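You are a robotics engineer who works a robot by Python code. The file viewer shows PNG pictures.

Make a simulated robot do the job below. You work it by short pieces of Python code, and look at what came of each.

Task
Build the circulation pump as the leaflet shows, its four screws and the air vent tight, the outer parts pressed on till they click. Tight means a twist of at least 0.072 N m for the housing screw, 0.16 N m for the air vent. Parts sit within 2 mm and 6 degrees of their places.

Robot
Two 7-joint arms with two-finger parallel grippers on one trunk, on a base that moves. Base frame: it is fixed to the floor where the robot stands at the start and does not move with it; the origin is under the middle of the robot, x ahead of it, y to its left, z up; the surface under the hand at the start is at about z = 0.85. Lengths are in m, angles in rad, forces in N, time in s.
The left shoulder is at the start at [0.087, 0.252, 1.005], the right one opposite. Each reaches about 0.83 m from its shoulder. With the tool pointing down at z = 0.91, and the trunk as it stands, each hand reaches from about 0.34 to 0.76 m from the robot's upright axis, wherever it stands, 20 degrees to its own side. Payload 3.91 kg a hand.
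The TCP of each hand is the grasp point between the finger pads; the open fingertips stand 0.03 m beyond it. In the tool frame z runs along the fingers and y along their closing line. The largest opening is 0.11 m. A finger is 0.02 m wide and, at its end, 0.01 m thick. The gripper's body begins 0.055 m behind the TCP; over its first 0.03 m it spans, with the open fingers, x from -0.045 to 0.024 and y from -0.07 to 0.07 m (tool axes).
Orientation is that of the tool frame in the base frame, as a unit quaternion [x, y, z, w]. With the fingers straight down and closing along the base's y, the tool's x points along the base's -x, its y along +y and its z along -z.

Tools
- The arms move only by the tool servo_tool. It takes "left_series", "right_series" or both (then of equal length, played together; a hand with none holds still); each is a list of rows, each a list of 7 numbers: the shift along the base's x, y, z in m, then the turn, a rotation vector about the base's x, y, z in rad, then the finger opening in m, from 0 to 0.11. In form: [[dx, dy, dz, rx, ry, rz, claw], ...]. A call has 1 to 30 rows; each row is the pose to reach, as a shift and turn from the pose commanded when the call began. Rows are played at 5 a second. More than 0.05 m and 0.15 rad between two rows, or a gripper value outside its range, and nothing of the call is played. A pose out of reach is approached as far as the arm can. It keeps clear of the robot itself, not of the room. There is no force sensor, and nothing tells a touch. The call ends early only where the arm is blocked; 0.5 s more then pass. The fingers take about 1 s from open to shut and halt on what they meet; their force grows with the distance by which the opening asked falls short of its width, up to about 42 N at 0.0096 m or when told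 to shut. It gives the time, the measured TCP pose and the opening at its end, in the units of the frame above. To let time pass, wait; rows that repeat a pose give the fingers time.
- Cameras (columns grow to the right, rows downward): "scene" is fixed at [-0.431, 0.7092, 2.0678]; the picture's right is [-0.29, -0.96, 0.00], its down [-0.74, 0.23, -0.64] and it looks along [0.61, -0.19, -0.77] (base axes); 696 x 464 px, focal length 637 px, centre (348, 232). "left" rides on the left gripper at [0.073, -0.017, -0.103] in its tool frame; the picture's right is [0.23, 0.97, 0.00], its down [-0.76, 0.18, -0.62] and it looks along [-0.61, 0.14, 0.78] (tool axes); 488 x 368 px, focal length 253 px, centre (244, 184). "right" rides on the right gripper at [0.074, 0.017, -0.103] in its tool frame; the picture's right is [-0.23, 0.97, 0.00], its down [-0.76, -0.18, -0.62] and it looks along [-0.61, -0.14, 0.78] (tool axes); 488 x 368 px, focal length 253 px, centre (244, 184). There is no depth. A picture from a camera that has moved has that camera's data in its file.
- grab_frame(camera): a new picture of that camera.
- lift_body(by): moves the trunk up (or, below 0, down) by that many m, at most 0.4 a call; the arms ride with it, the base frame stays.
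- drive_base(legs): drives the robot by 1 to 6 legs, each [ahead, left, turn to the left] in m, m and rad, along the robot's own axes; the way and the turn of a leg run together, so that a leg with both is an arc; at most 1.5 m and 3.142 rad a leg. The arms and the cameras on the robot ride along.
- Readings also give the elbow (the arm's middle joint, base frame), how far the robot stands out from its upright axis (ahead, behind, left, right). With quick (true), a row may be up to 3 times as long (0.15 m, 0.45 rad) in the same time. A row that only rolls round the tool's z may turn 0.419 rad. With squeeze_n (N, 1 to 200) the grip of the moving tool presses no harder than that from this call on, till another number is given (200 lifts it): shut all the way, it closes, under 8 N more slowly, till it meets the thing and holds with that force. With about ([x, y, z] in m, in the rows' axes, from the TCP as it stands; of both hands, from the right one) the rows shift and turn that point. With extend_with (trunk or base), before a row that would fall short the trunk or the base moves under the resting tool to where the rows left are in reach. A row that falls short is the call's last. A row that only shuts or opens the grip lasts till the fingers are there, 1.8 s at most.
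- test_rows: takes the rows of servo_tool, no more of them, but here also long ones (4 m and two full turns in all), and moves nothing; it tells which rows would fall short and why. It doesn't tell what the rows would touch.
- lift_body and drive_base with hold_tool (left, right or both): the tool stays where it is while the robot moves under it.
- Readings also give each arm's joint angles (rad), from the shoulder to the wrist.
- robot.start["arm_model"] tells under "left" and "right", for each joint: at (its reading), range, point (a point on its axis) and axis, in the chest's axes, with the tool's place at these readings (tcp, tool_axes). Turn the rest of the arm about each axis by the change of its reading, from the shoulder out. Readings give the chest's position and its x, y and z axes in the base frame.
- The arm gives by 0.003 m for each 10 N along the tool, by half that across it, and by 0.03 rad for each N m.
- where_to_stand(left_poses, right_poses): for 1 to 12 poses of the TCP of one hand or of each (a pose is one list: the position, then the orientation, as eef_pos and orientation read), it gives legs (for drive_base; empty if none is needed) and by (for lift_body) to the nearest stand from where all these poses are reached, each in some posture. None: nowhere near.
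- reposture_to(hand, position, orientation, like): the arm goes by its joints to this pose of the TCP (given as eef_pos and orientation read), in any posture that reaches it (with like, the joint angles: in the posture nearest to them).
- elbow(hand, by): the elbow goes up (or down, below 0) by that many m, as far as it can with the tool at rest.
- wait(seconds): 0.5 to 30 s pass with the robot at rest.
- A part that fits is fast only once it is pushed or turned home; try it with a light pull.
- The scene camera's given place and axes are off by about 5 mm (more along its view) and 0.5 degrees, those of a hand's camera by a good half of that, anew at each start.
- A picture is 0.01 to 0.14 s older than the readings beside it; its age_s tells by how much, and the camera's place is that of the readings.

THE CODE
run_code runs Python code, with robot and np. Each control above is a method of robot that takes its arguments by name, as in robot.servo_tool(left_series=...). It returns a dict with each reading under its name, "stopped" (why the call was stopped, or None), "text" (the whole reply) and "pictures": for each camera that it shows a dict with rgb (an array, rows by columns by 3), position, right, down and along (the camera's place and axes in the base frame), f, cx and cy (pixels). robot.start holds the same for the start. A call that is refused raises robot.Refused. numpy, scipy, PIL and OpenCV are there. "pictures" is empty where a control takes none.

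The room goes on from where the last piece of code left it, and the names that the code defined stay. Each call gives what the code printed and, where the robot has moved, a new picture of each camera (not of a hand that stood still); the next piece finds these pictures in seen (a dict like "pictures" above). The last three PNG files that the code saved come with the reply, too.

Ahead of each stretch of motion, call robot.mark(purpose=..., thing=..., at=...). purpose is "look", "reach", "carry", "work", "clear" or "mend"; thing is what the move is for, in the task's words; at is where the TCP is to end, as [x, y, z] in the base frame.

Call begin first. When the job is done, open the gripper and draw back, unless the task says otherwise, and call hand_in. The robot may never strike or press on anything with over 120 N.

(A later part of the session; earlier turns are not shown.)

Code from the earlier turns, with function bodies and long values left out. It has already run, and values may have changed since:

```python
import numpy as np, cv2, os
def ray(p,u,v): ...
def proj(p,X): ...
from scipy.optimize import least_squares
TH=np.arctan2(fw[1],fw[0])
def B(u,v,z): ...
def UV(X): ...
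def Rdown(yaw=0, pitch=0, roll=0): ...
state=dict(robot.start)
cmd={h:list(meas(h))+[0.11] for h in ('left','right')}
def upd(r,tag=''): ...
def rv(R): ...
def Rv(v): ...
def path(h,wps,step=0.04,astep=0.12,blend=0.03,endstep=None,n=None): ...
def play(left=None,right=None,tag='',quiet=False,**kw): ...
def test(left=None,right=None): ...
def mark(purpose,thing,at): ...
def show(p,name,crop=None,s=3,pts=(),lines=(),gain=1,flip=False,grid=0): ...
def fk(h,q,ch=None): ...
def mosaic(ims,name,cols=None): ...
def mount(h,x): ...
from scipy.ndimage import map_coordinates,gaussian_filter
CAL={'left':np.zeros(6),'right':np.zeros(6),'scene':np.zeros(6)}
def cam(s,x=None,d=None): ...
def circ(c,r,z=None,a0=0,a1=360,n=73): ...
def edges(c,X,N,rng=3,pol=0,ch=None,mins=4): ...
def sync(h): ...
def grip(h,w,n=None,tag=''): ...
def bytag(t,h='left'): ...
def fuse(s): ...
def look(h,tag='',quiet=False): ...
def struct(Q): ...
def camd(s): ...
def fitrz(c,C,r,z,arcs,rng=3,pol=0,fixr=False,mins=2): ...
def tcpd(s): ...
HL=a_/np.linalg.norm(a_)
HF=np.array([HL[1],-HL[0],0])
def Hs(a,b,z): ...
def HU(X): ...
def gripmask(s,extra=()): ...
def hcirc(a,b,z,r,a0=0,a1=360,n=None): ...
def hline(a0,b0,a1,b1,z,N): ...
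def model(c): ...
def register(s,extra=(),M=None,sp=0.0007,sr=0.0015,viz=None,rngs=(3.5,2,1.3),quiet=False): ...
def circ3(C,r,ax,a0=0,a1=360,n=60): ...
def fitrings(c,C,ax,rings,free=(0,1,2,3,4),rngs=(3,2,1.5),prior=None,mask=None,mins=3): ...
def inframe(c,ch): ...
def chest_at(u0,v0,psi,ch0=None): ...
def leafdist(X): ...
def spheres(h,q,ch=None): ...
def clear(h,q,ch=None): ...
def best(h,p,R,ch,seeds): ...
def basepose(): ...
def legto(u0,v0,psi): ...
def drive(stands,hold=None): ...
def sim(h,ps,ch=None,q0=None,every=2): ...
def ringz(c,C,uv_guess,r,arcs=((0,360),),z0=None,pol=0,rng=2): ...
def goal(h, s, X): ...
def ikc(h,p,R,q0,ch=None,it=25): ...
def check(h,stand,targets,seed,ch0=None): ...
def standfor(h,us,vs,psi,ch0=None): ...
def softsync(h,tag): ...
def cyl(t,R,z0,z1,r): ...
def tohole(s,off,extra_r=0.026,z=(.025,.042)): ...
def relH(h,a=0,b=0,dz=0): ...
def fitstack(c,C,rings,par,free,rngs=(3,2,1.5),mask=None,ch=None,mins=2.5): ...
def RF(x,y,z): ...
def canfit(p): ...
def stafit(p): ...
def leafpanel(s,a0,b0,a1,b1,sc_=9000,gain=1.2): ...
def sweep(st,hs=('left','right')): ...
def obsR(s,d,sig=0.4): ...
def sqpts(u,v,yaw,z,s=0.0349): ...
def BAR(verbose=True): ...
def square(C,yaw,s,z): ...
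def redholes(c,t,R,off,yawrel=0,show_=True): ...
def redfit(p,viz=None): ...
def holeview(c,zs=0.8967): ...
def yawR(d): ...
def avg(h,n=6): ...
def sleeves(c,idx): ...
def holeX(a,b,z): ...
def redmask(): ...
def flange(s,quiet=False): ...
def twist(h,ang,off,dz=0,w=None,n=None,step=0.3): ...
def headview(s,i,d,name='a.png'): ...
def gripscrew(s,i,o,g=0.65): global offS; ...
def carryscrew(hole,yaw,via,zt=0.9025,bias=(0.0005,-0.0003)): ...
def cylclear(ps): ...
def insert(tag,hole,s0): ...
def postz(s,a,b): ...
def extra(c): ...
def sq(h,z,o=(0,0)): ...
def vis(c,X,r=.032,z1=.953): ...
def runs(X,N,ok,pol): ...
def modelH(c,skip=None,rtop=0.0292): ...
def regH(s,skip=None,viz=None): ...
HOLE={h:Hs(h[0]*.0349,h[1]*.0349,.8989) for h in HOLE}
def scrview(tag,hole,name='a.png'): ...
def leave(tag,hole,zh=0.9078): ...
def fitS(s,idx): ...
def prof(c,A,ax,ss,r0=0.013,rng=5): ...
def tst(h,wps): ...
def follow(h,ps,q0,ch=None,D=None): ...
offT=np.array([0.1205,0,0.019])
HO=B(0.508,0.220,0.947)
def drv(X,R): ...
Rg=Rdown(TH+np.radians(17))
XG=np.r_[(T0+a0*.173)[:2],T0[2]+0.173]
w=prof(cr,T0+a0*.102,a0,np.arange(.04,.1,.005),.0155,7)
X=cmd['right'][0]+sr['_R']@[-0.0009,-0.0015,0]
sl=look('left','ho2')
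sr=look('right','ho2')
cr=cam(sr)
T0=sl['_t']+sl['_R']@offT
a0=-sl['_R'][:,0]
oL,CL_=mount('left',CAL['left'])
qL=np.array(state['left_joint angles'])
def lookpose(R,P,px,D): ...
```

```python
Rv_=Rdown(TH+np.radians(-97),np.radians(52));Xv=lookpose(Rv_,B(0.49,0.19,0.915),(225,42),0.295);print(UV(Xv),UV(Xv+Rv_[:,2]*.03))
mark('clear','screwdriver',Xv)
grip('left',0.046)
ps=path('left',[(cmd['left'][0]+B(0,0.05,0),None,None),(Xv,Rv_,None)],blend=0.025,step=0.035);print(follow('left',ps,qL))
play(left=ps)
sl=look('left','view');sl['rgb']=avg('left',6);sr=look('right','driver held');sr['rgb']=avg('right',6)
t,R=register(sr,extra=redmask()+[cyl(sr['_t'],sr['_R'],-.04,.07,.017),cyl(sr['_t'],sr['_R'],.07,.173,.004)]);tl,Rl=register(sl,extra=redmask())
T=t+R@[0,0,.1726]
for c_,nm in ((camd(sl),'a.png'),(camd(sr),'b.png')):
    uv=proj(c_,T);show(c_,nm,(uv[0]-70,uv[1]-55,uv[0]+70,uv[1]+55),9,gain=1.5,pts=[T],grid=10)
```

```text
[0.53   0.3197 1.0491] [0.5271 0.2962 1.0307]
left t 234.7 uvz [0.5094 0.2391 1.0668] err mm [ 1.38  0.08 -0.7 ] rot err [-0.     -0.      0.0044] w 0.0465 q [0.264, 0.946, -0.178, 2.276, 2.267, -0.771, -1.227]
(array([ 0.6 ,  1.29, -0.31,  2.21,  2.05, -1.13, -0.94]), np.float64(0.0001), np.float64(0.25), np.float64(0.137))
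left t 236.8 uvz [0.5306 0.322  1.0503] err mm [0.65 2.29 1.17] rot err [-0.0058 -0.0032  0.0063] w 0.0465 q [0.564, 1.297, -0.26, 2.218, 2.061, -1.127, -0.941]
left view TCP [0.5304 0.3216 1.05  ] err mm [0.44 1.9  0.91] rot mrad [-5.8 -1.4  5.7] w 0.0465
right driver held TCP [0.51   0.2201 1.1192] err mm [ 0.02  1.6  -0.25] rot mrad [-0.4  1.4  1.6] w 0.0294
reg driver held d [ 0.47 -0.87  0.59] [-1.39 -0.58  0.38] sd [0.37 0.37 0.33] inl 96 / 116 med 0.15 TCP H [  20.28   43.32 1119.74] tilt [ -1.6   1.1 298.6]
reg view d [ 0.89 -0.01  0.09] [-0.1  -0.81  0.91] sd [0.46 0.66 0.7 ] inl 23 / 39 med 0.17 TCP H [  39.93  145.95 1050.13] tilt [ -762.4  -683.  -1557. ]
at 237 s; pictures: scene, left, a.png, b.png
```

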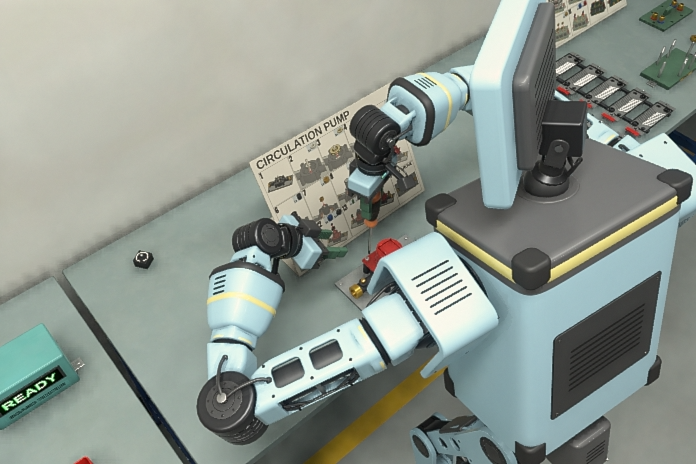

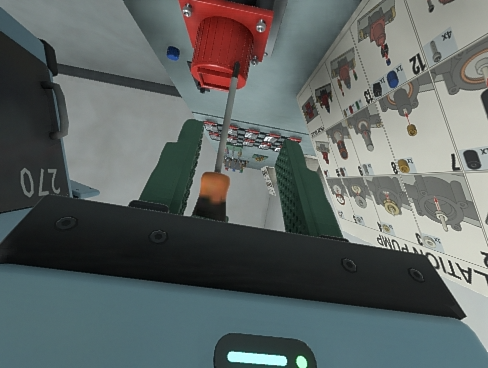

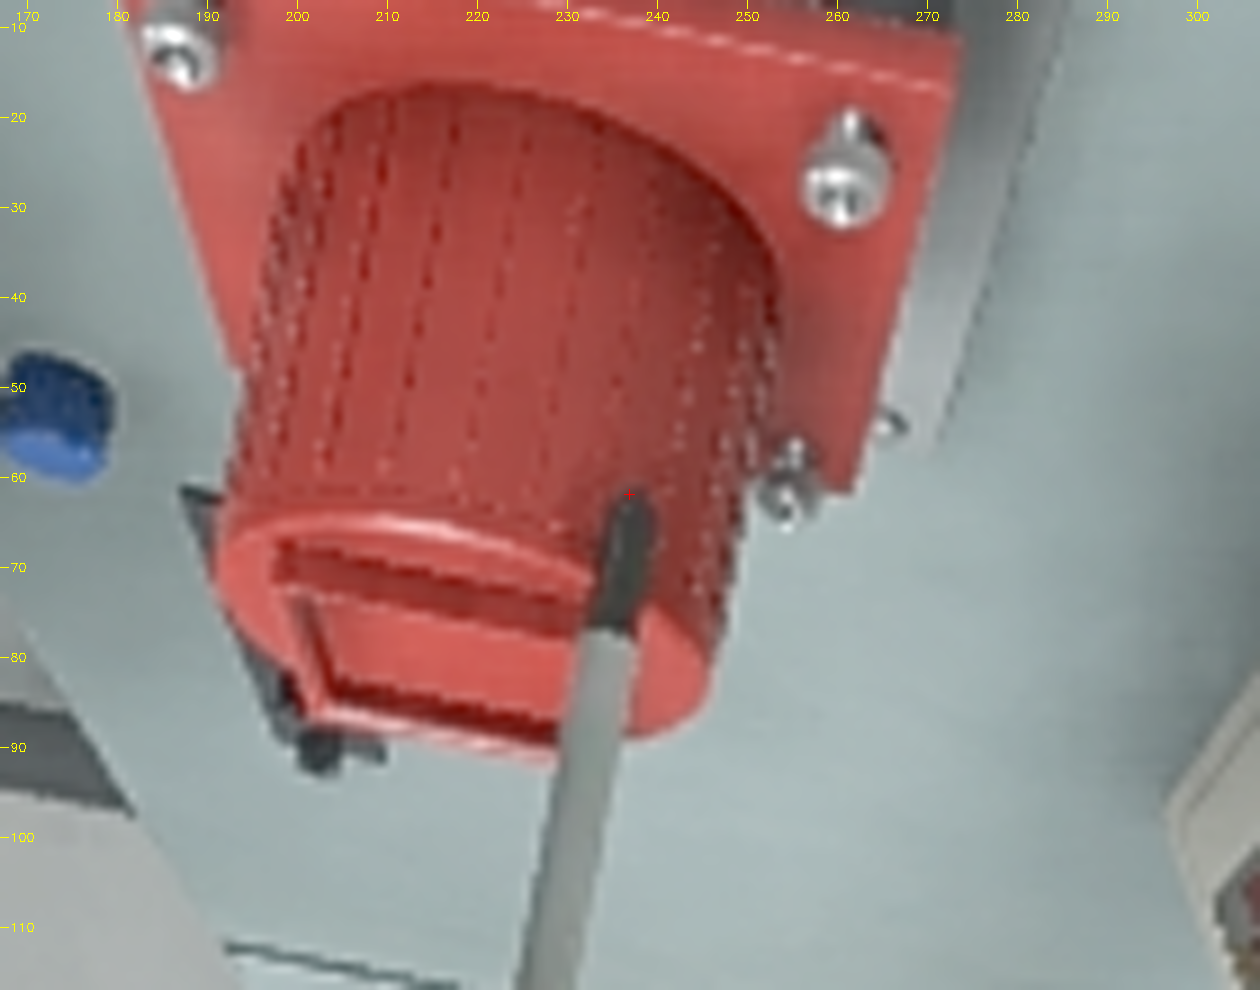

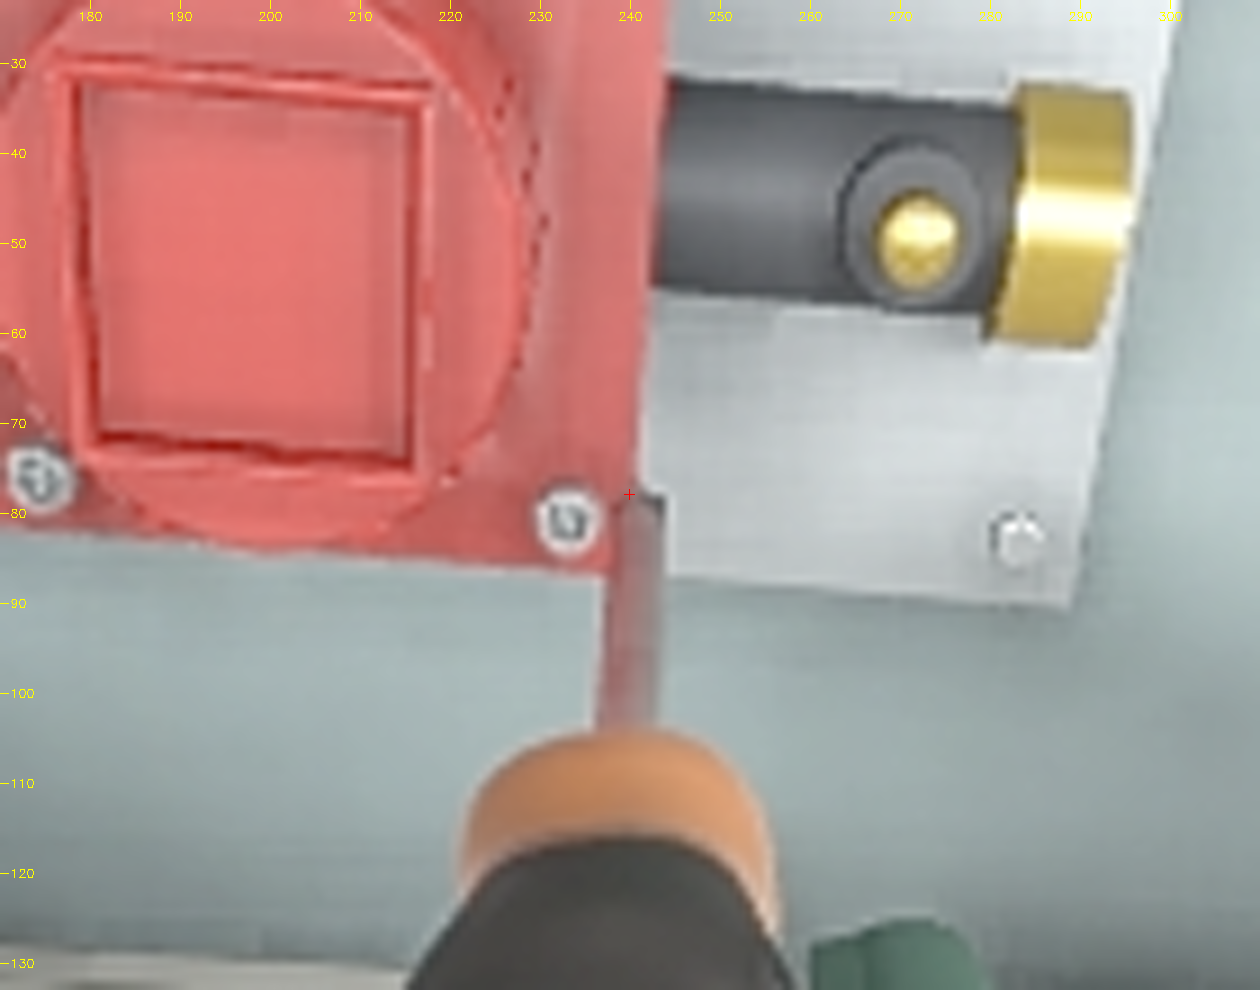

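```python
def regAll(s,viz=None,ex=(),quiet=False):
    s.pop('_d',None);c=cam(s);M=modelH(c)
    for X,N,pol in model(c)[:4]: M+=runs(X,N,vis(c,X),pol)
    return register(s,M=M,viz=viz,extra=ex,quiet=quiet)
def drvmask(t,R): return [cyl(t,R,-.04,.07,.017),cyl(t,R,.07,.173,.004)]
t,R=regAll(sr,'b.png',drvmask(t,R));tl,Rl=regAll(sl,'a.png',drvmask(t,R))
def shaftpts(c,A,ax,ss,r0=0.003,rng=2.5):
    out=[]
    for s_ in ss:
        X=A+ax*s_;v=X-c['position'];n=np.cross(ax,v);n/=np.linalg.norm(n)
        for sg in (1,-1):
            P_=np.array([X+sg*n*r0+ax*k for k in (-.001,0,.001)]);E=edges(c,P_,np.tile(sg*n,(3,1)),rng,0,None,3)
            if len(E): out.append((*ray(c,*E[len(E)//2]),sg,n))
    return out
def drvfit(cs,t,R,x0=(0,0,0,0),zs=(np.arange(.076,.160,.003),np.arange(.115,.160,.003))):
    x=np.array(x0,float)
    for it in range(3):
        A=t+R@[x[0]*1e-3,x[1]*1e-3,0];ax=R@[(x[2]-x[0])/173,(x[3]-x[1])/173,1];O=[]
        for c,z in zip(cs,zs): O+=shaftpts(c,A,ax,z,rng=2.5 if it==0 else 1.5)
        def f(x):
            A=t+R@[x[0]*1e-3,x[1]*1e-3,0];ax=R@[(x[2]-x[0])/173,(x[3]-x[1])/173,1];r=[]
            for o,d,sg,n in O:
                m=np.cross(ax,d);m/=np.linalg.norm(m);r.append((((o-A)@m)*sg*1e3-x[4])/0.25)
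            return np.r_[r,x[1]/0.3,x[0]/1.5]
        g=least_squares(f,np.r_[x[:4],3.0],loss='cauchy');x=g.x
    print('axis at TCP',np.round(x[:2],2),'at tip',np.round(x[2:4],2),'r',round(x[4],2),'med',round(np.median(np.abs(g.fun))*.25,2),len(O));return x[:4]
xD=drvfit([camd(sl),camd(sr)],t,R,(0,0,0,1.4))
A=t+R@[xD[0]*1e-3,xD[1]*1e-3,0];ax=R@[(xD[2]-xD[0])/173,(xD[3]-xD[1])/173,1]
zz=np.arange(.168,.178,.0001);er=[np.linalg.norm(proj(camd(sl),A+ax*z)-[237.3,61.0]) for z in zz];print(zz[np.argmin(er)],min(er))
```

```text
reg driver held d [ 0.5  -0.97  0.55] [-1.17 -0.55  0.52] sd [0.35 0.32 0.31] inl 139 / 179 med 0.23 TCP H [  20.31   43.22 1119.71] tilt [ -1.4   1.1 298.8]
reg view d [ 0.23 -0.31 -1.16] [ 0.7  -0.47  0.42] sd [0.32 0.41 0.33] inl 84 / 131 med 0.28 TCP H [  39.27  145.65 1048.88] tilt [ -762.2  -682.  -1557.5]
axis at TCP [ 0.31 -0.04] at tip [-0.3  1. ] r 3.04 med 0.12 86
0.17429999999999932 0.5500310834086413
at 237 s; pictures: b.png, a.png
```

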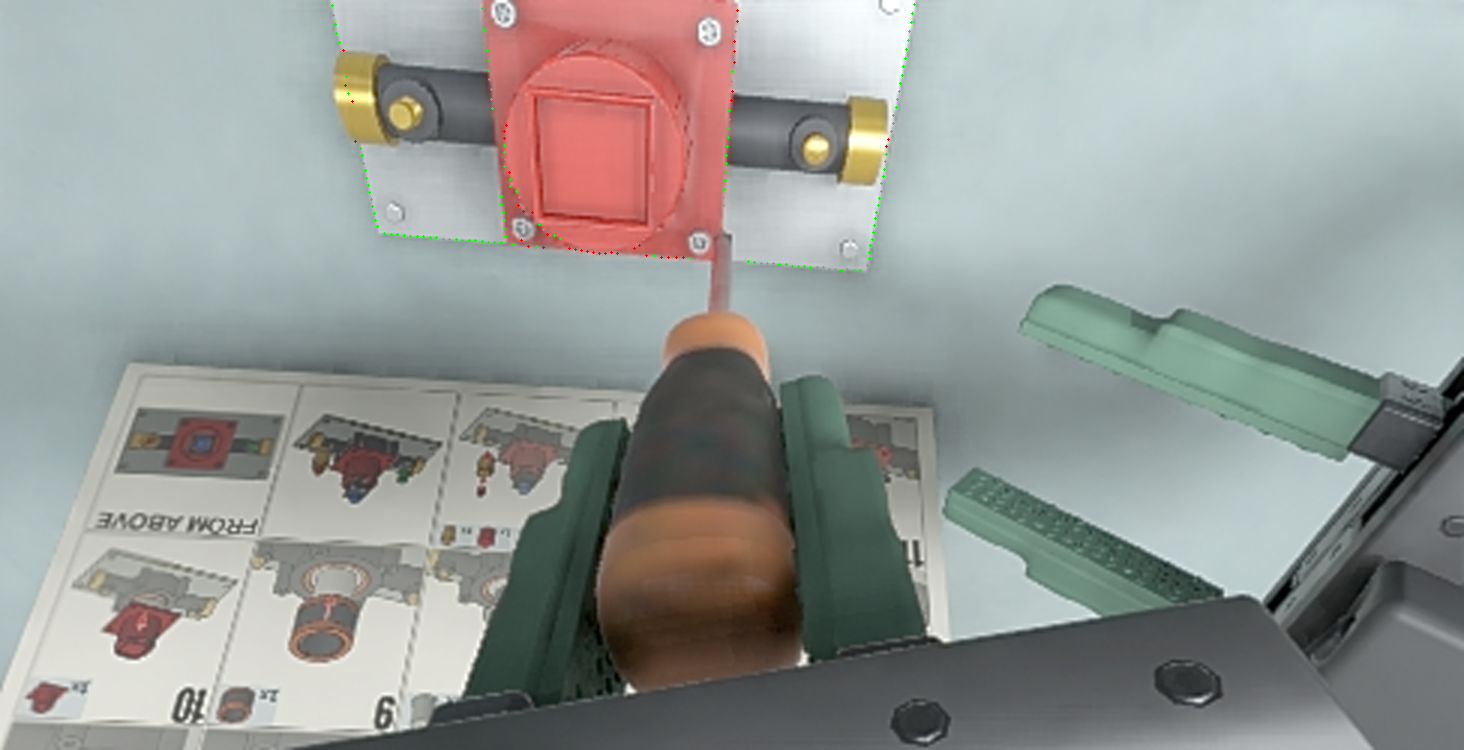

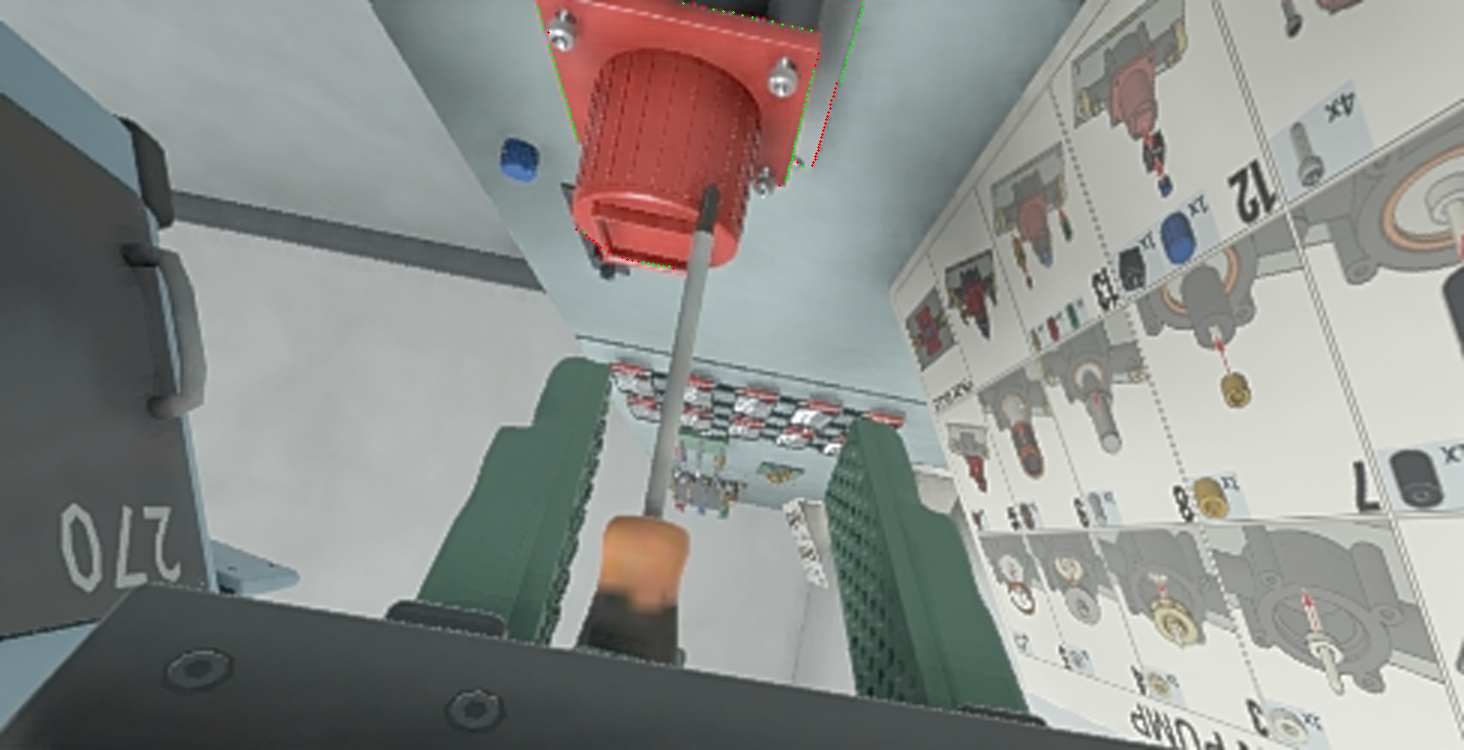

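```python
offD=np.array([-0.0003,0.0010,0.1740])
def drvpose(h,z,yaw,e=(0,0)):
    R=yawR(yaw);return np.r_[HOLE[h][:2],z]+HF*e[0]+HL*e[1]-R@offD,R
HOLE={h:Hs(h[0]*.0349,h[1]*.0349,.8989) for h in HOLE}
X,Rg=drvpose((1,1),0.9125,45,(-0.0005,0));mark('carry','screwdriver',X)
ps=path('right',[(X+[0,0,.015],Rg,None),(X,None,None)],step=0.02,blend=0.012,endstep=0.004)
play(right=ps)
cL=camd(sl)
def drvview(tag,h,zh=0.9078,name='a.png',fit=True):
    global offD,xD
    sr=look('right',tag,quiet=True);sr['rgb']=avg('right',4);t,R=regAll(sr,ex=drvmask(sr['_t'],sr['_R']),quiet=True)
    c=dict(cL);c['rgb']=avg('left',4);sr['left']=c['rgb']
    if fit:
        xD=drvfit([c,camd(sr)],t,R,xD);offD=np.r_[xD[2:4]*1e-3,offD[2]]
    T=t+R@offD;print(tag,'tip H',np.round(HU(T)*1e3,2),'off',np.round((HU(T)-HU(HOLE[h]))[:2]*1e3,2),'err',np.round(UV(t-cmd['right'][0])*1e3,2),'rot',np.round(UV(rv(R@cmd['right'][1].T))*1e3,1),'w',state['right_width'],'q7',state['right_joint angles'][6])
    Xh=np.r_[HOLE[h][:2],zh];ims=[]
    for c_ in (c,camd(sr)):
        uv=proj(c_,Xh);cr_=(uv[0]-12,uv[1]-12,uv[0]+12,uv[1]+14)
        ims+=[show(c_,None,cr_,15,gain=1.5),show(c_,None,cr_,15,gain=1.5,lines=[np.array([T,T-R[:,2]*.02]),circ(Xh,.0035),circ(Xh,.0047,zh-.0036)])]
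    ims.append(show(camd(sr),None,(190,95,290,235),3,gain=1.6))
    if name: mosaic(ims,name,3)
    return sr,t,R,T
sr,t,R,T=drvview('BL hover',(1,1))
```

```text
right t 238.7 uvz [0.5245 0.2091 1.0868] err mm [-0.51 -0.56  0.3 ] rot err [-0.0011  0.0017 -0.0047] w 0.0294 q [2.019, -0.147, -1.51, 1.51, -1.436, 1.62, -2.402]
axis at TCP [ 0.8  -0.07] at tip [0.27 1.32] r 2.97 med 0.14 86
BL hover tip H [ 33.24  32.92 911.88] off [-1.66 -1.98] err [-0.33 -1.61 -0.62] rot [-1.2  1.2 -3. ] w 0.0294 q7 -2.402
at 239 s; pictures: scene, right, a.png
```

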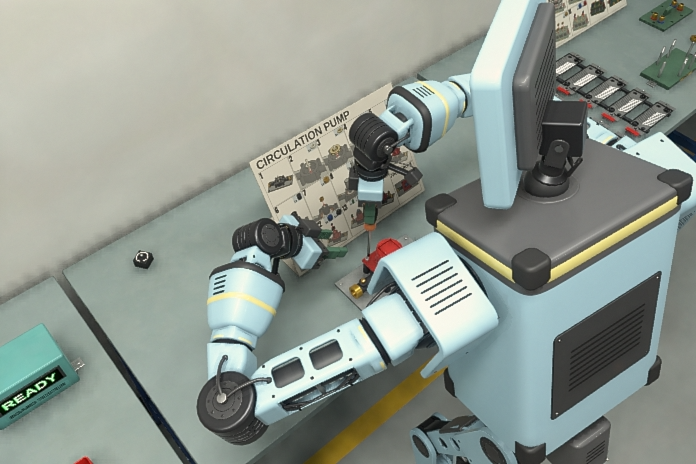

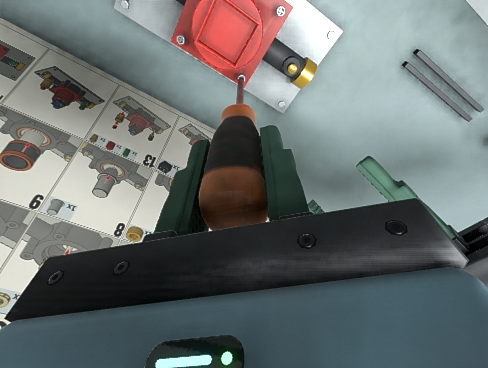

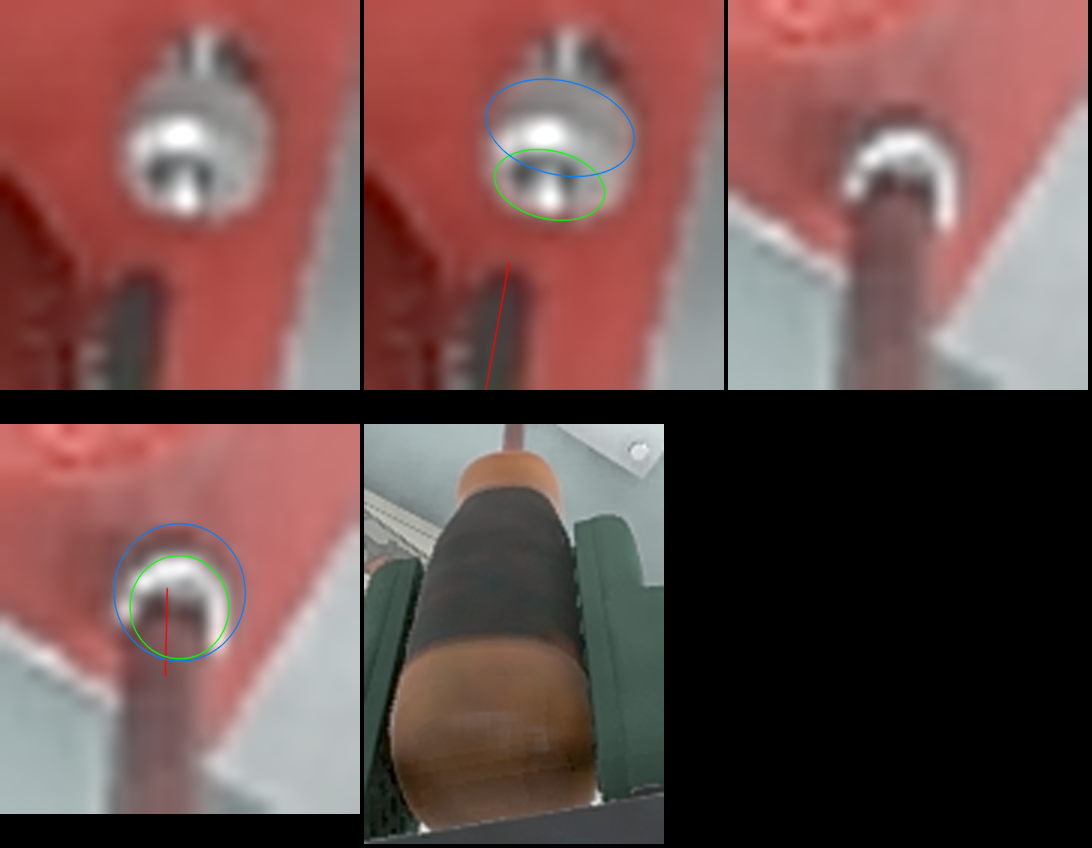

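```python
X=relH('right',0.0014,0.0014,0);Rc=cmd['right'][1]
play(right=[(X-[0,0,dz],Rc,0.0) for dz in (.001,.003,.0048)],quiet=True)
sr,t,R,T=drvview('BL mouth',(1,1))
```

```text
axis at TCP [ 1.39 -0.04] at tip [0.26 1.42] r 3.01 med 0.14 85
BL mouth tip H [ 35.19  35.63 907.32] off [0.29 0.73] err [ 0.32 -0.46 -0.39] rot [-0.7  1.5 -3.6] w 0.0294 q7 -2.409
at 240 s; pictures: scene, right, a.png
```

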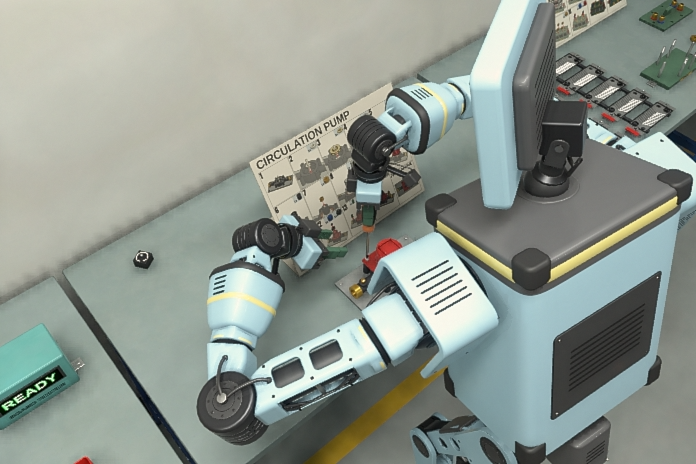

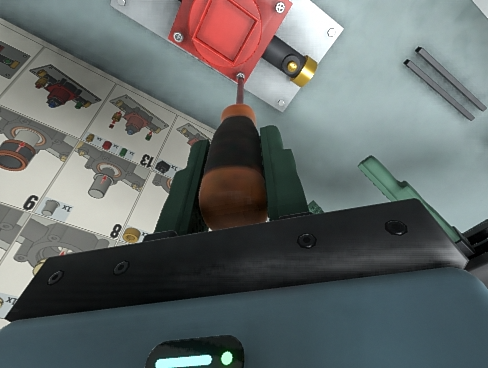

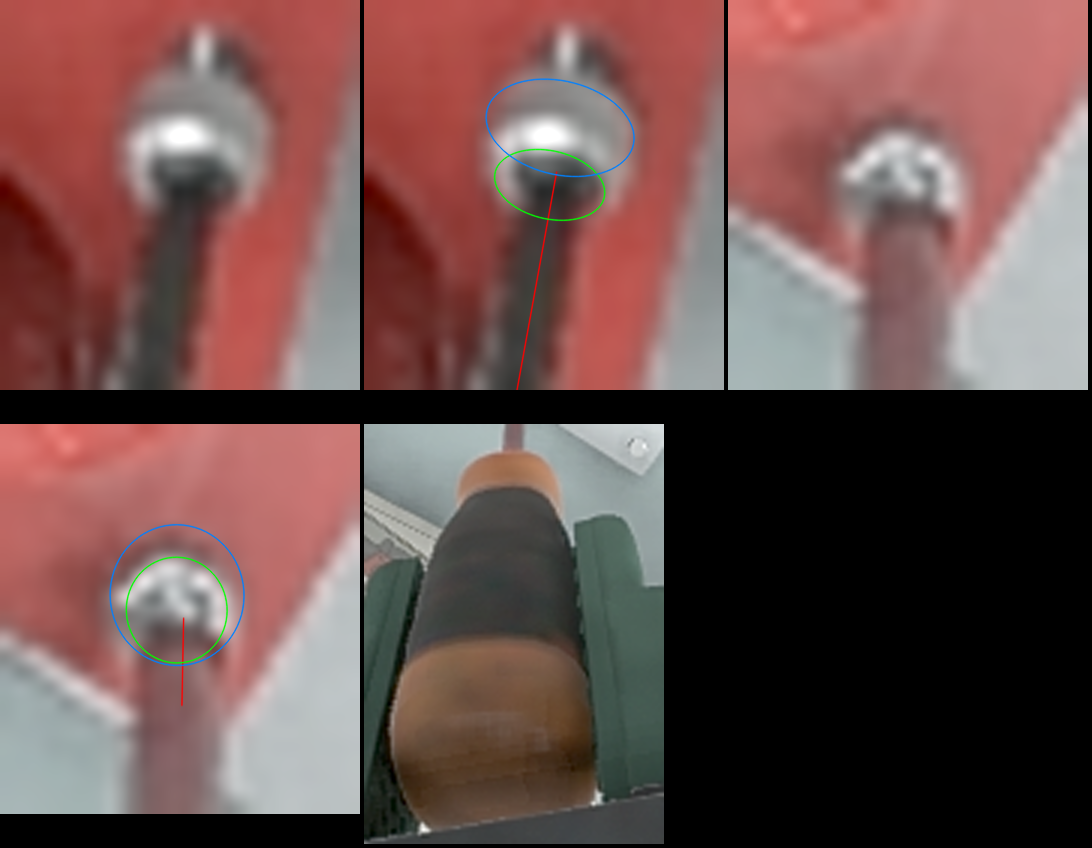

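```python
ps=twist('right',-np.radians(270),offD*[1,1,0],dz=-0.0008,n=12)
try: r=test(right=ps)
except robot.Refused as e: print('refused',e)
mark('work','housing screw',cmd['right'][0]-[0,0,.005])
X=relH('right',-0.0001,-0.0003,0)
play(right=[(X-[0,0,dz],Rc,0.0) for dz in (.002,.0045)],quiet=True)
sr,t,R,T=drvview('BL in',(1,1))
```

```text
right hand would fall short: row 9, 10, 11, 12 (row 9: joint 7 at its end (1 is at the shoulder); short by 0.0 m and 2.129 rad; another posture of the arm reaches the last pose; with extend_with the robot looks for a place from which the rows are in reach)
axis at TCP [ 0.69 -0.12] at tip [0.15 1.29] r 2.98 med 0.13 85
BL in tip H [ 35.3   34.95 905.37] off [0.4  0.05] err [ 0.26 -0.41  2.17] rot [-3.   0.9 -4.3] w 0.0294 q7 -2.409
at 240 s; pictures: scene, a.png
```

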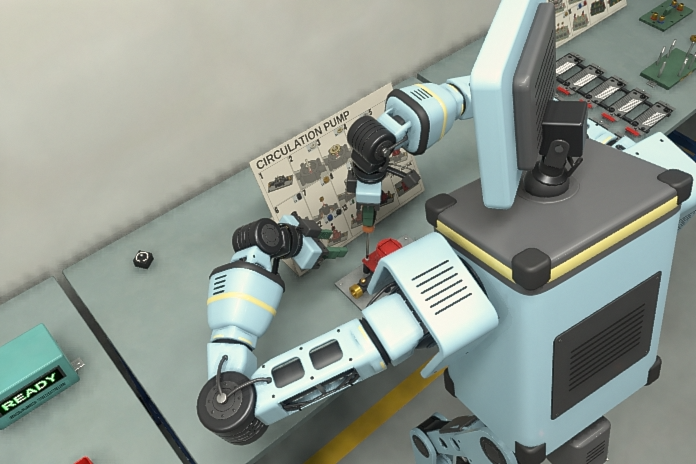

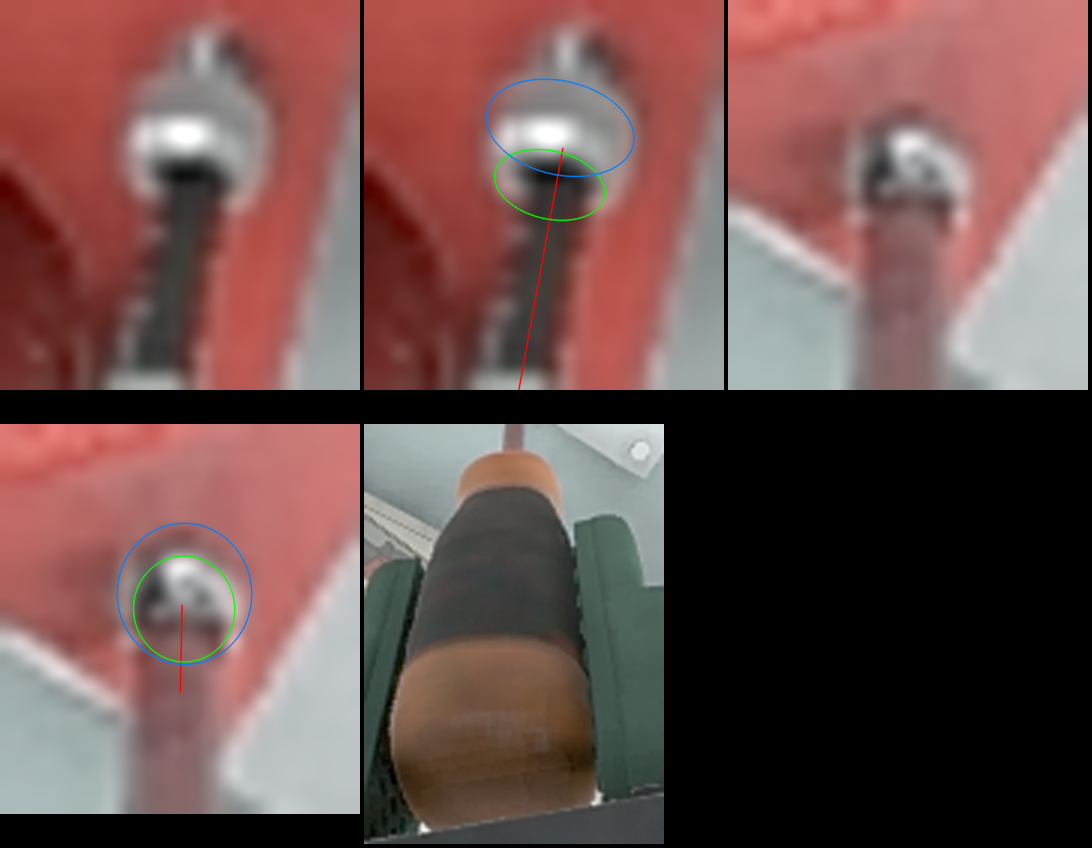

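```python
def rollrows(h,segs,off):
    """segs: list of (angle, shift, n) cumulative legs about the vertical through the point off (tool frame)"""
    p,R,w=cmd[h];o=R@off;a=0;sh=np.zeros(3);out=[]
    for ang,d,n in segs:
        d=np.array([0,0,d]) if np.isscalar(d) else np.array(d)
        for i in range(1,n+1):
            ai=a+ang*i/n;si=sh+d*i/n;out.append([*map(float,si+o-Rv([0,0,ai])@o),0.,0.,float(ai),float(w)])
        a+=ang;sh=sh+d
    return out
def doroll(h,segs,off,dry=False,**kw):
    rw=rollrows(h,segs,off)
    if dry: print(robot.test_rows(**{h+'_series':rw})['text']);return
    r=robot.servo_tool(**{h+'_series':rw},**kw);upd(r);p,R,w=cmd[h];cmd[h]=[p+rw[-1][:3],Rv(rw[-1][3:6])@R,w]
    if r.get('stopped') or 'short' in r['text']: print(r['text'])
    return r
Q=np.radians(270)
doroll('right',[(-Q,-0.0006,12)],offD*[1,1,0],dry=True)
r=doroll('right',[(-Q,-0.0006,12)],offD*[1,1,0]);print(state['t'])
sr,t,R,T=drvview('BL 1',(1,1))
```

```text
every row is in reach
243.1
axis at TCP [1.63 0.04] at tip [4.23 2.59] r 3.01 med 0.16 85
BL 1 tip H [ 36.74  30.87 903.43] off [ 1.84 -4.03] err [ 0.43 -0.94  0.82] rot [-1.5  4.9 -0.5] w 0.0294 q7 2.215
at 243 s; pictures: scene, right, a.png
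```

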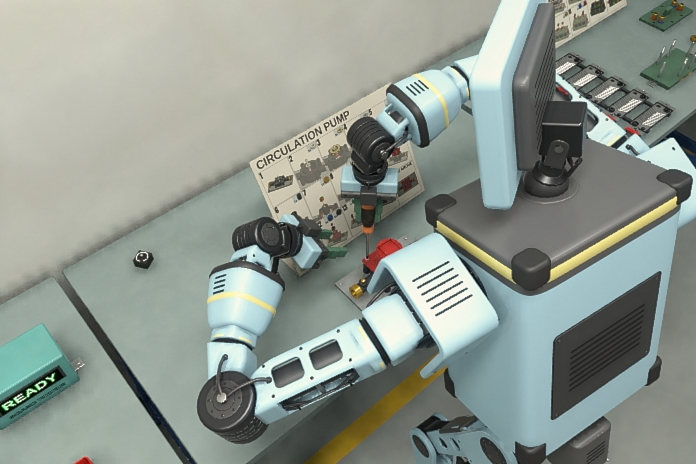

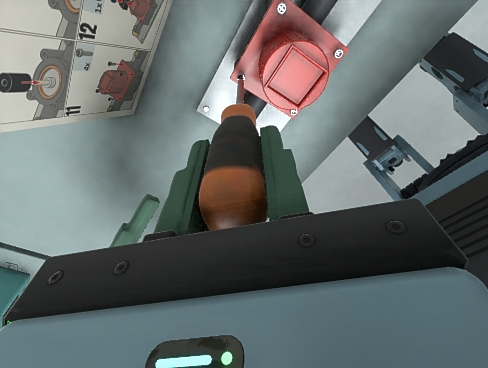

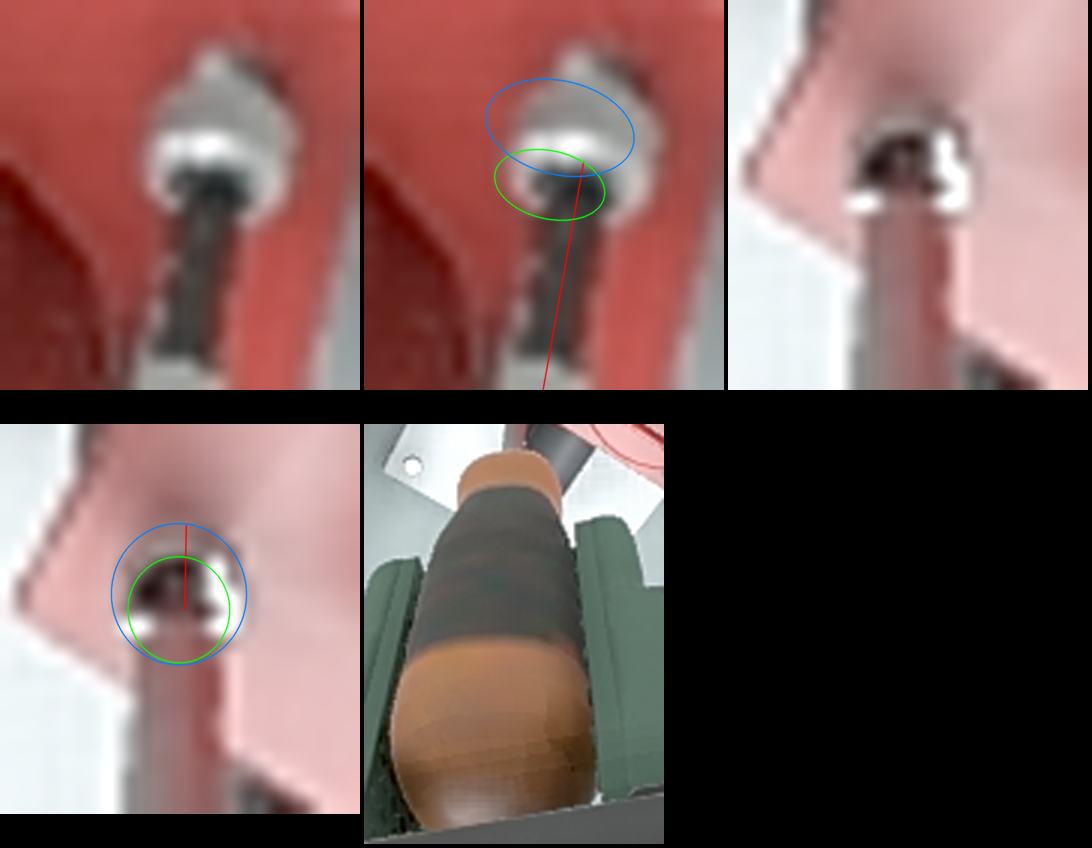

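```python
REFL=dict(sl);REFL['rgb']=sl['rgb'].copy()
def alignL(rgb):
    m=np.zeros((368,488),np.uint8);m[0:95,172:285]=1
    for h in HOLE:
        P_=np.concatenate([circ(HOLE[h],.007,z) for z in (.897,.91,1.05)]);cv2.fillConvexPoly(m,cv2.convexHull(np.round(proj(cL,P_)).astype(np.int32)),0)
    P_=np.concatenate([circ(HO,.007,z) for z in (.94,1.05)]);cv2.fillConvexPoly(m,cv2.convexHull(np.round(proj(cL,P_)).astype(np.int32)),0)
    g=lambda im:cv2.GaussianBlur((im.astype(np.float32)@np.array([0.,.5,.5],np.float32))/im[0:95,172:285,1].mean(),(0,0),0.8)
    W=np.eye(2,3,dtype=np.float32);cc,W=cv2.findTransformECC(g(rgb),g(REFL['rgb']),W,cv2.MOTION_EUCLIDEAN,(3,60,1e-6),m,1)
    up=cv2.warpAffine(rgb,W,(488,368),flags=cv2.INTER_CUBIC,borderMode=cv2.BORDER_REPLICATE)
    return up,W@[225,40,1]-[225,40],cc
def sideview(rgbs,h,zh=(.9078,.9026),k=13):
    ims=[]
    for rgb in rgbs:
        c=dict(cL);c['rgb'],d,cc=alignL(rgb);uv=proj(c,np.r_[HOLE[h][:2],.905])
        ims.append(show(c,None,(uv[0]-10,uv[1]-10,uv[0]+10,uv[1]+22),k,gain=1.5,lines=[circ(HOLE[h],.0047,z-.0036) for z in zh]));print(np.round(d,2),round(cc,3))
    return ims
mosaic(sideview([REFL['rgb']]+[bytag(tg,'right')['left'] for tg in ('BL hover','BL mouth','BL in','BL 1')],(1,1)),'a.png')
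```

```text
Traceback (most recent call last):
  File "code173", line 17, in <module>
    mosaic(sideview([REFL['rgb']]+[bytag(tg,'right')['left'] for tg in ('BL hover','BL mouth','BL in','BL 1')],(1,1)),'a.png')
           ~~~~~~~~^^^^^^^^^^^^^^^^^^^^^^^^^^^^^^^^^^^^^^^^^^^^^^^^^^^^^^^^^^^^^^^^^^^^^^^^^^^^^^^^^^^^^^^^^^^^^^^^^^
  File "code173", line 14, in sideview
    c=dict(cL);c['rgb'],d,cc=alignL(rgb);uv=proj(c,np.r_[HOLE[h][:2],.905])
                             ~~~~~~^^^^^
  File "code173", line 8, in alignL
    W=np.eye(2,3,dtype=np.float32);cc,W=cv2.findTransformECC(g(rgb),g(REFL['rgb']),W,cv2.MOTION_EUCLIDEAN,(3,60,1e-6),m,1)
                                        ~~~~~~~~~~~~~~~~~~~~^^^^^^^^^^^^^^^^^^^^^^^^^^^^^^^^^^^^^^^^^^^^^^^^^^^^^^^^^^^^^^
cv2.error: OpenCV(4.12.0) /io/opencv/modules/video/src/ecc.cpp:393: error: (-210:Unsupported format or combination of formats) Images must have 8uC1 or 32fC1 type in function 'findTransformECC'
at 243 s; pictures: none, as the robot has not moved
```

```python
def alignL(rgb):
    m=np.zeros((368,488),np.uint8);m[0:95,172:285]=1
    for h in HOLE:
        P_=np.concatenate([circ(HOLE[h],.007,z) for z in (.897,.91,1.05)]);cv2.fillConvexPoly(m,cv2.convexHull(np.round(proj(cL,P_)).astype(np.int32)),0)
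    P_=np.concatenate([circ(HO,.007,z) for z in (.94,1.05)]);cv2.fillConvexPoly(m,cv2.convexHull(np.round(proj(cL,P_)).astype(np.int32)),0)
    g=lambda im:cv2.GaussianBlur(((im.astype(np.float32)@np.array([0.,.5,.5]))/im[0:95,172:285,1].mean()).astype(np.float32),(0,0),0.8)
    W=np.eye(2,3,dtype=np.float32);cc,W=cv2.findTransformECC(g(rgb),g(REFL['rgb']),W,cv2.MOTION_EUCLIDEAN,(3,60,1e-6),m,1)
    up=cv2.warpAffine(rgb,W,(488,368),flags=cv2.INTER_CUBIC,borderMode=cv2.BORDER_REPLICATE)
    return up,W@[225,40,1]-[225,40],cc
mosaic(sideview([REFL['rgb']]+[bytag(tg,'right')['left'] for tg in ('BL hover','BL mouth','BL in','BL 1')],(1,1)),'a.png')
```

```text
[-0. -0.] 1.0
[-0.05  0.33] 0.998
[-0.12  0.36] 0.998
[-0.15  0.45] 0.998
[-1.95 -0.84] 0.997
at 243 s; pictures: a.png
```

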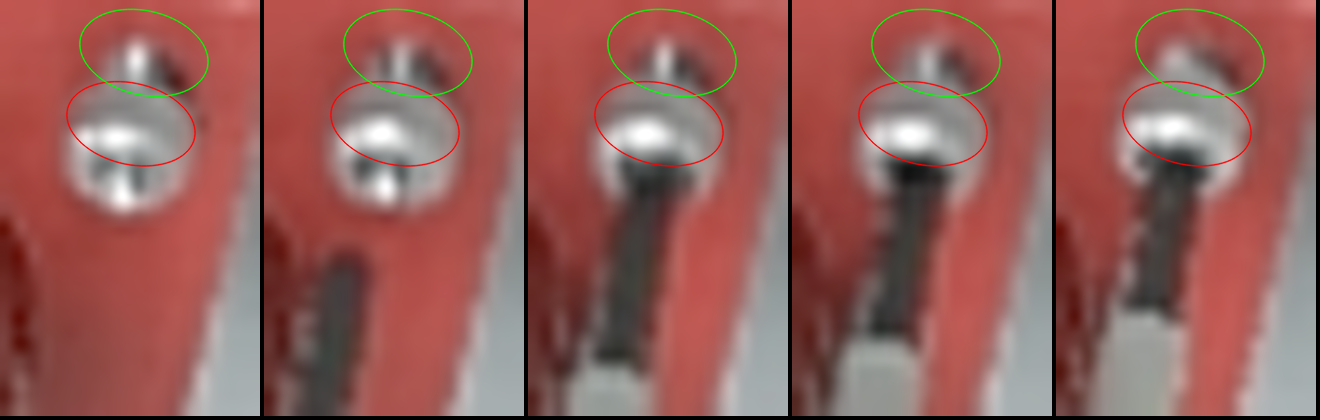

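```python
def drvfit(cs,t,R,x0,zs=(np.arange(.076,.158,.003),np.arange(.115,.160,.003)),sp=0.6,quiet=False):
    x=np.array(x0,float);xp=x.copy()
    for it in range(3):
        A=t+R@[x[0]*1e-3,x[1]*1e-3,0];ax=R@[(x[2]-x[0])/173,(x[3]-x[1])/173,1];O=[]
        for c,z in zip(cs,zs): O+=shaftpts(c,A,ax,z,rng=2.5 if it==0 else 1.5)
        def f(x):
            A=t+R@[x[0]*1e-3,x[1]*1e-3,0];ax=R@[(x[2]-x[0])/173,(x[3]-x[1])/173,1];r=[]
            for o,d,sg,n in O:
                m=np.cross(ax,d);m/=np.linalg.norm(m);r.append((((o-A)@m)*sg*1e3-3.0)/0.25)
            return np.r_[np.sign(r)*np.sqrt(np.log1p(np.square(r)))*0.4,x[1]/0.3,(x[0]-0.7)/0.5,(x[2:4]-xp[2:4])/sp]
        g=least_squares(f,x);x=g.x
    if not quiet: print('axis at TCP',np.round(x[:2],2),'at tip',np.round(x[2:4],2),len(O))
    return x
def bitz(c,h):
    """height of the black bit's upper end, from the side view"""
    zs=np.arange(0.906,0.935,0.0001);uv=proj(c,np.array([np.r_[HOLE[h][:2],z]+HL*.002 for z in zs]))
    g=np.mean([map_coordinates(c['rgb'][...,1].astype(float),[uv[:,1]-.5,uv[:,0]-.5+k],order=1) for k in (-.7,0,.7)],0)
    d=gaussian_filter(g,5,order=1);d[zs<0.9105]=0;return zs[np.argmax(d)]
for tg in ('BL mouth','BL in','BL 1'):
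    s_=bytag(tg,'right');c=dict(cL);c['rgb']=alignL(s_['left'])[0];t,R=tcpd(s_)
    x=drvfit([c,camd(s_)],t,R,(0.7,0,0.2,1.3));T=t+R@np.r_[x[2:4]*1e-3,.174];print(tg,np.round(HU(T)*1e3,2),'bit',round(bitz(c,(1,1))*1e3,2),'diff',round((bitz(c,(1,1))-T[2])*1e3,2))
```

```text
axis at TCP [0.88 0.04] at tip [0.42 1.42] 84
BL mouth [ 35.08  35.51 907.32] bit 923.1 diff 15.78
axis at TCP [ 0.65 -0.04] at tip [0.18 1.29] 85
BL in [ 35.28  34.93 905.37] bit 921.1 diff 15.73
axis at TCP [0.22 0.16] at tip [-0.21  1.3 ] 86
BL 1 [ 34.52  34.93 903.43] bit 919.2 diff 15.77
at 243 s; pictures: none, as the robot has not moved
```

```python
xD=np.array([0.6,0.05,0.05,1.3]);offD=np.r_[xD[2:4]*1e-3,.174];BIAS=HF*-0.0002+HL*0.0007;LOG=[]
def drvlook(tag,h,name='a.png',side=True,zh=None):
    global offD,xD
    sr=look('right',tag,quiet=True);sr['rgb']=avg('right',3);t,R=regAll(sr,ex=drvmask(sr['_t'],sr['_R']),quiet=True)
    sr['left']=avg('left',3);c=dict(cL);c['rgb']=alignL(sr['left'])[0]
    xD=drvfit([c,camd(sr)],t,R,xD,quiet=True);offD=np.r_[xD[2:4]*1e-3,offD[2]];T=t+R@offD
    zb=bitz(c,h)-0.01576 if side else np.nan
    print(tag,'t',state['t'],'tip z',round(T[2]*1e3,2),'side',round(zb*1e3,2),'off',np.round((HU(T)-HU(HOLE[h]))[:2]*1e3,2),'tool',np.round(xD[2:4],2),'err',np.round(UV(t-cmd['right'][0])*1e3,1),'rot',np.round(UV(rv(R@cmd['right'][1].T))*1e3,1),'w',state['right_width'],'q7',state['right_joint angles'][6])
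    LOG.append((tag,h,T[2],zb));sr['T']=T
    if name:
        ims=sideview([sr['left']],h);c_=camd(sr);uv=proj(c_,np.r_[HOLE[h][:2],T[2]+.0038])
        ims+=[show(c_,None,(uv[0]-12,uv[1]-12,uv[0]+12,uv[1]+16),15,gain=1.5),show(c_,None,(190,95,290,235),3,gain=1.6)];mosaic(ims,name)
    return sr,T
def stroke(h,ztip,ang=275,press=0.0017,lift=0.0043,back=None,**kw):
    p,R,w=cmd['right'];Tc=p+R@offD;tgt=np.r_[(HOLE[h]+BIAS)[:2],ztip+lift];A=np.radians(ang);Bk=A if back is None else np.radians(back)
    d=tgt-Tc
    return doroll('right',[(0,[0,0,d[2]],2),(Bk,[d[0],d[1],0],int(np.ceil(Bk/0.41))),(0,-lift-press,2),(-A,-0.0008*ang/360,int(np.ceil(A/0.41)))],offD*[1,1,0],**kw)
print(np.round((HU(cmd['right'][0]+cmd['right'][1]@offD))*1e3,2))
r=stroke((1,1),0.90343);sr,T=drvlook('BL 2',(1,1))
```

```text
[ 35.1   35.95 902.6 ]
BL 2 t 249.2 tip z 902.38 side 903.14 off [-0.32  0.37] tool [-0.64  1.16] err [ 0.9 -0.4  1.3] rot [-3.2  3.9 -2.6] w 0.0294 q7 2.231
[-1.82 -1.22] 0.997
at 249 s; pictures: scene, a.png
```

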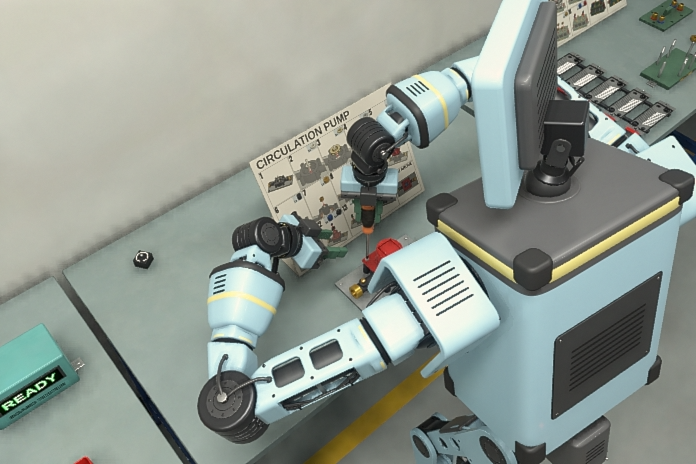

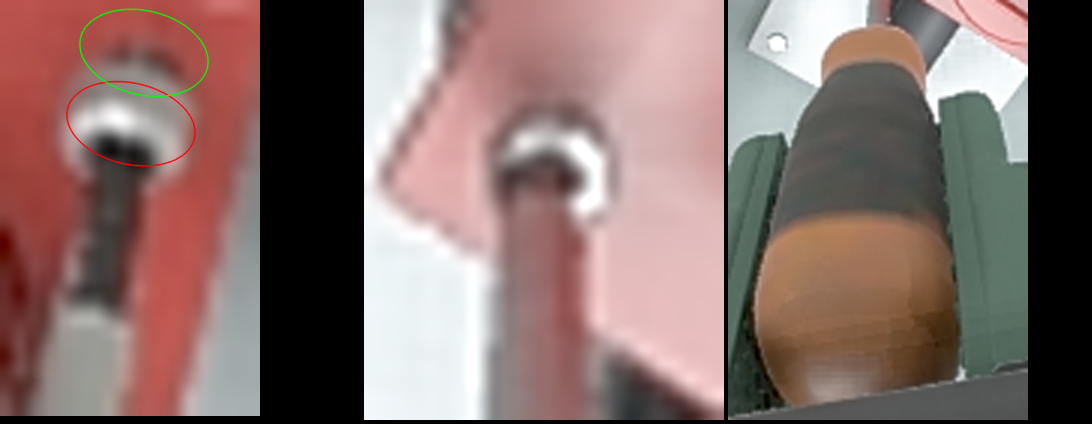

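```python
zt=0.9028;frames=[]
for k in range(3,7):
    r=stroke((1,1),zt)
    if r.get('stopped'): break
    sr,T=drvlook('BL %d'%k,(1,1));frames.append(sr['left']);zt-=0.0006
    if abs(T[2]-zt)>0.0012 or np.linalg.norm((T-HOLE[1,1])[:2])>0.002: print('check');break
mosaic(sideview(frames,(1,1)),'b.png')
```

```text
BL 3 t 255.1 tip z 901.98 side 902.54 off [-0.29 -0.6 ] tool [-1.14  1.01] err [-0.2 -1.   1.5] rot [-4.4 -2.1  0.8] w 0.0294 q7 2.246
[-1.84 -1.05] 0.997
BL 4 t 261.1 tip z 900.98 side 902.24 off [-0.31 -0.3 ] tool [-1.54  0.9 ] err [ 0.5 -0.6  1.1] rot [-4.5  2.6  7.8] w 0.0294 q7 2.246
[-1.91 -0.92] 0.998
BL 5 t 267.2 tip z 900.22 side 901.44 off [-0.39 -0.  ] tool [-2.28  0.73] err [-0.  -1.   0.9] rot [-2.2 -1.2 -6.8] w 0.0294 q7 2.274
[-1.83 -1.08] 0.997
BL 6 t 273.2 tip z 899.95 side 901.14 off [-0.2  -0.21] tool [-2.28  0.58] err [ 0.6 -1.   1.3] rot [-0.2  4.1 -3. ] w 0.0294 q7 2.269
[-2.04 -0.92] 0.998
[-1.84 -1.05] 0.997
[-1.91 -0.92] 0.998
[-1.83 -1.08] 0.997
[-2.04 -0.92] 0.998
at 273 s; pictures: scene, a.png, b.png
```

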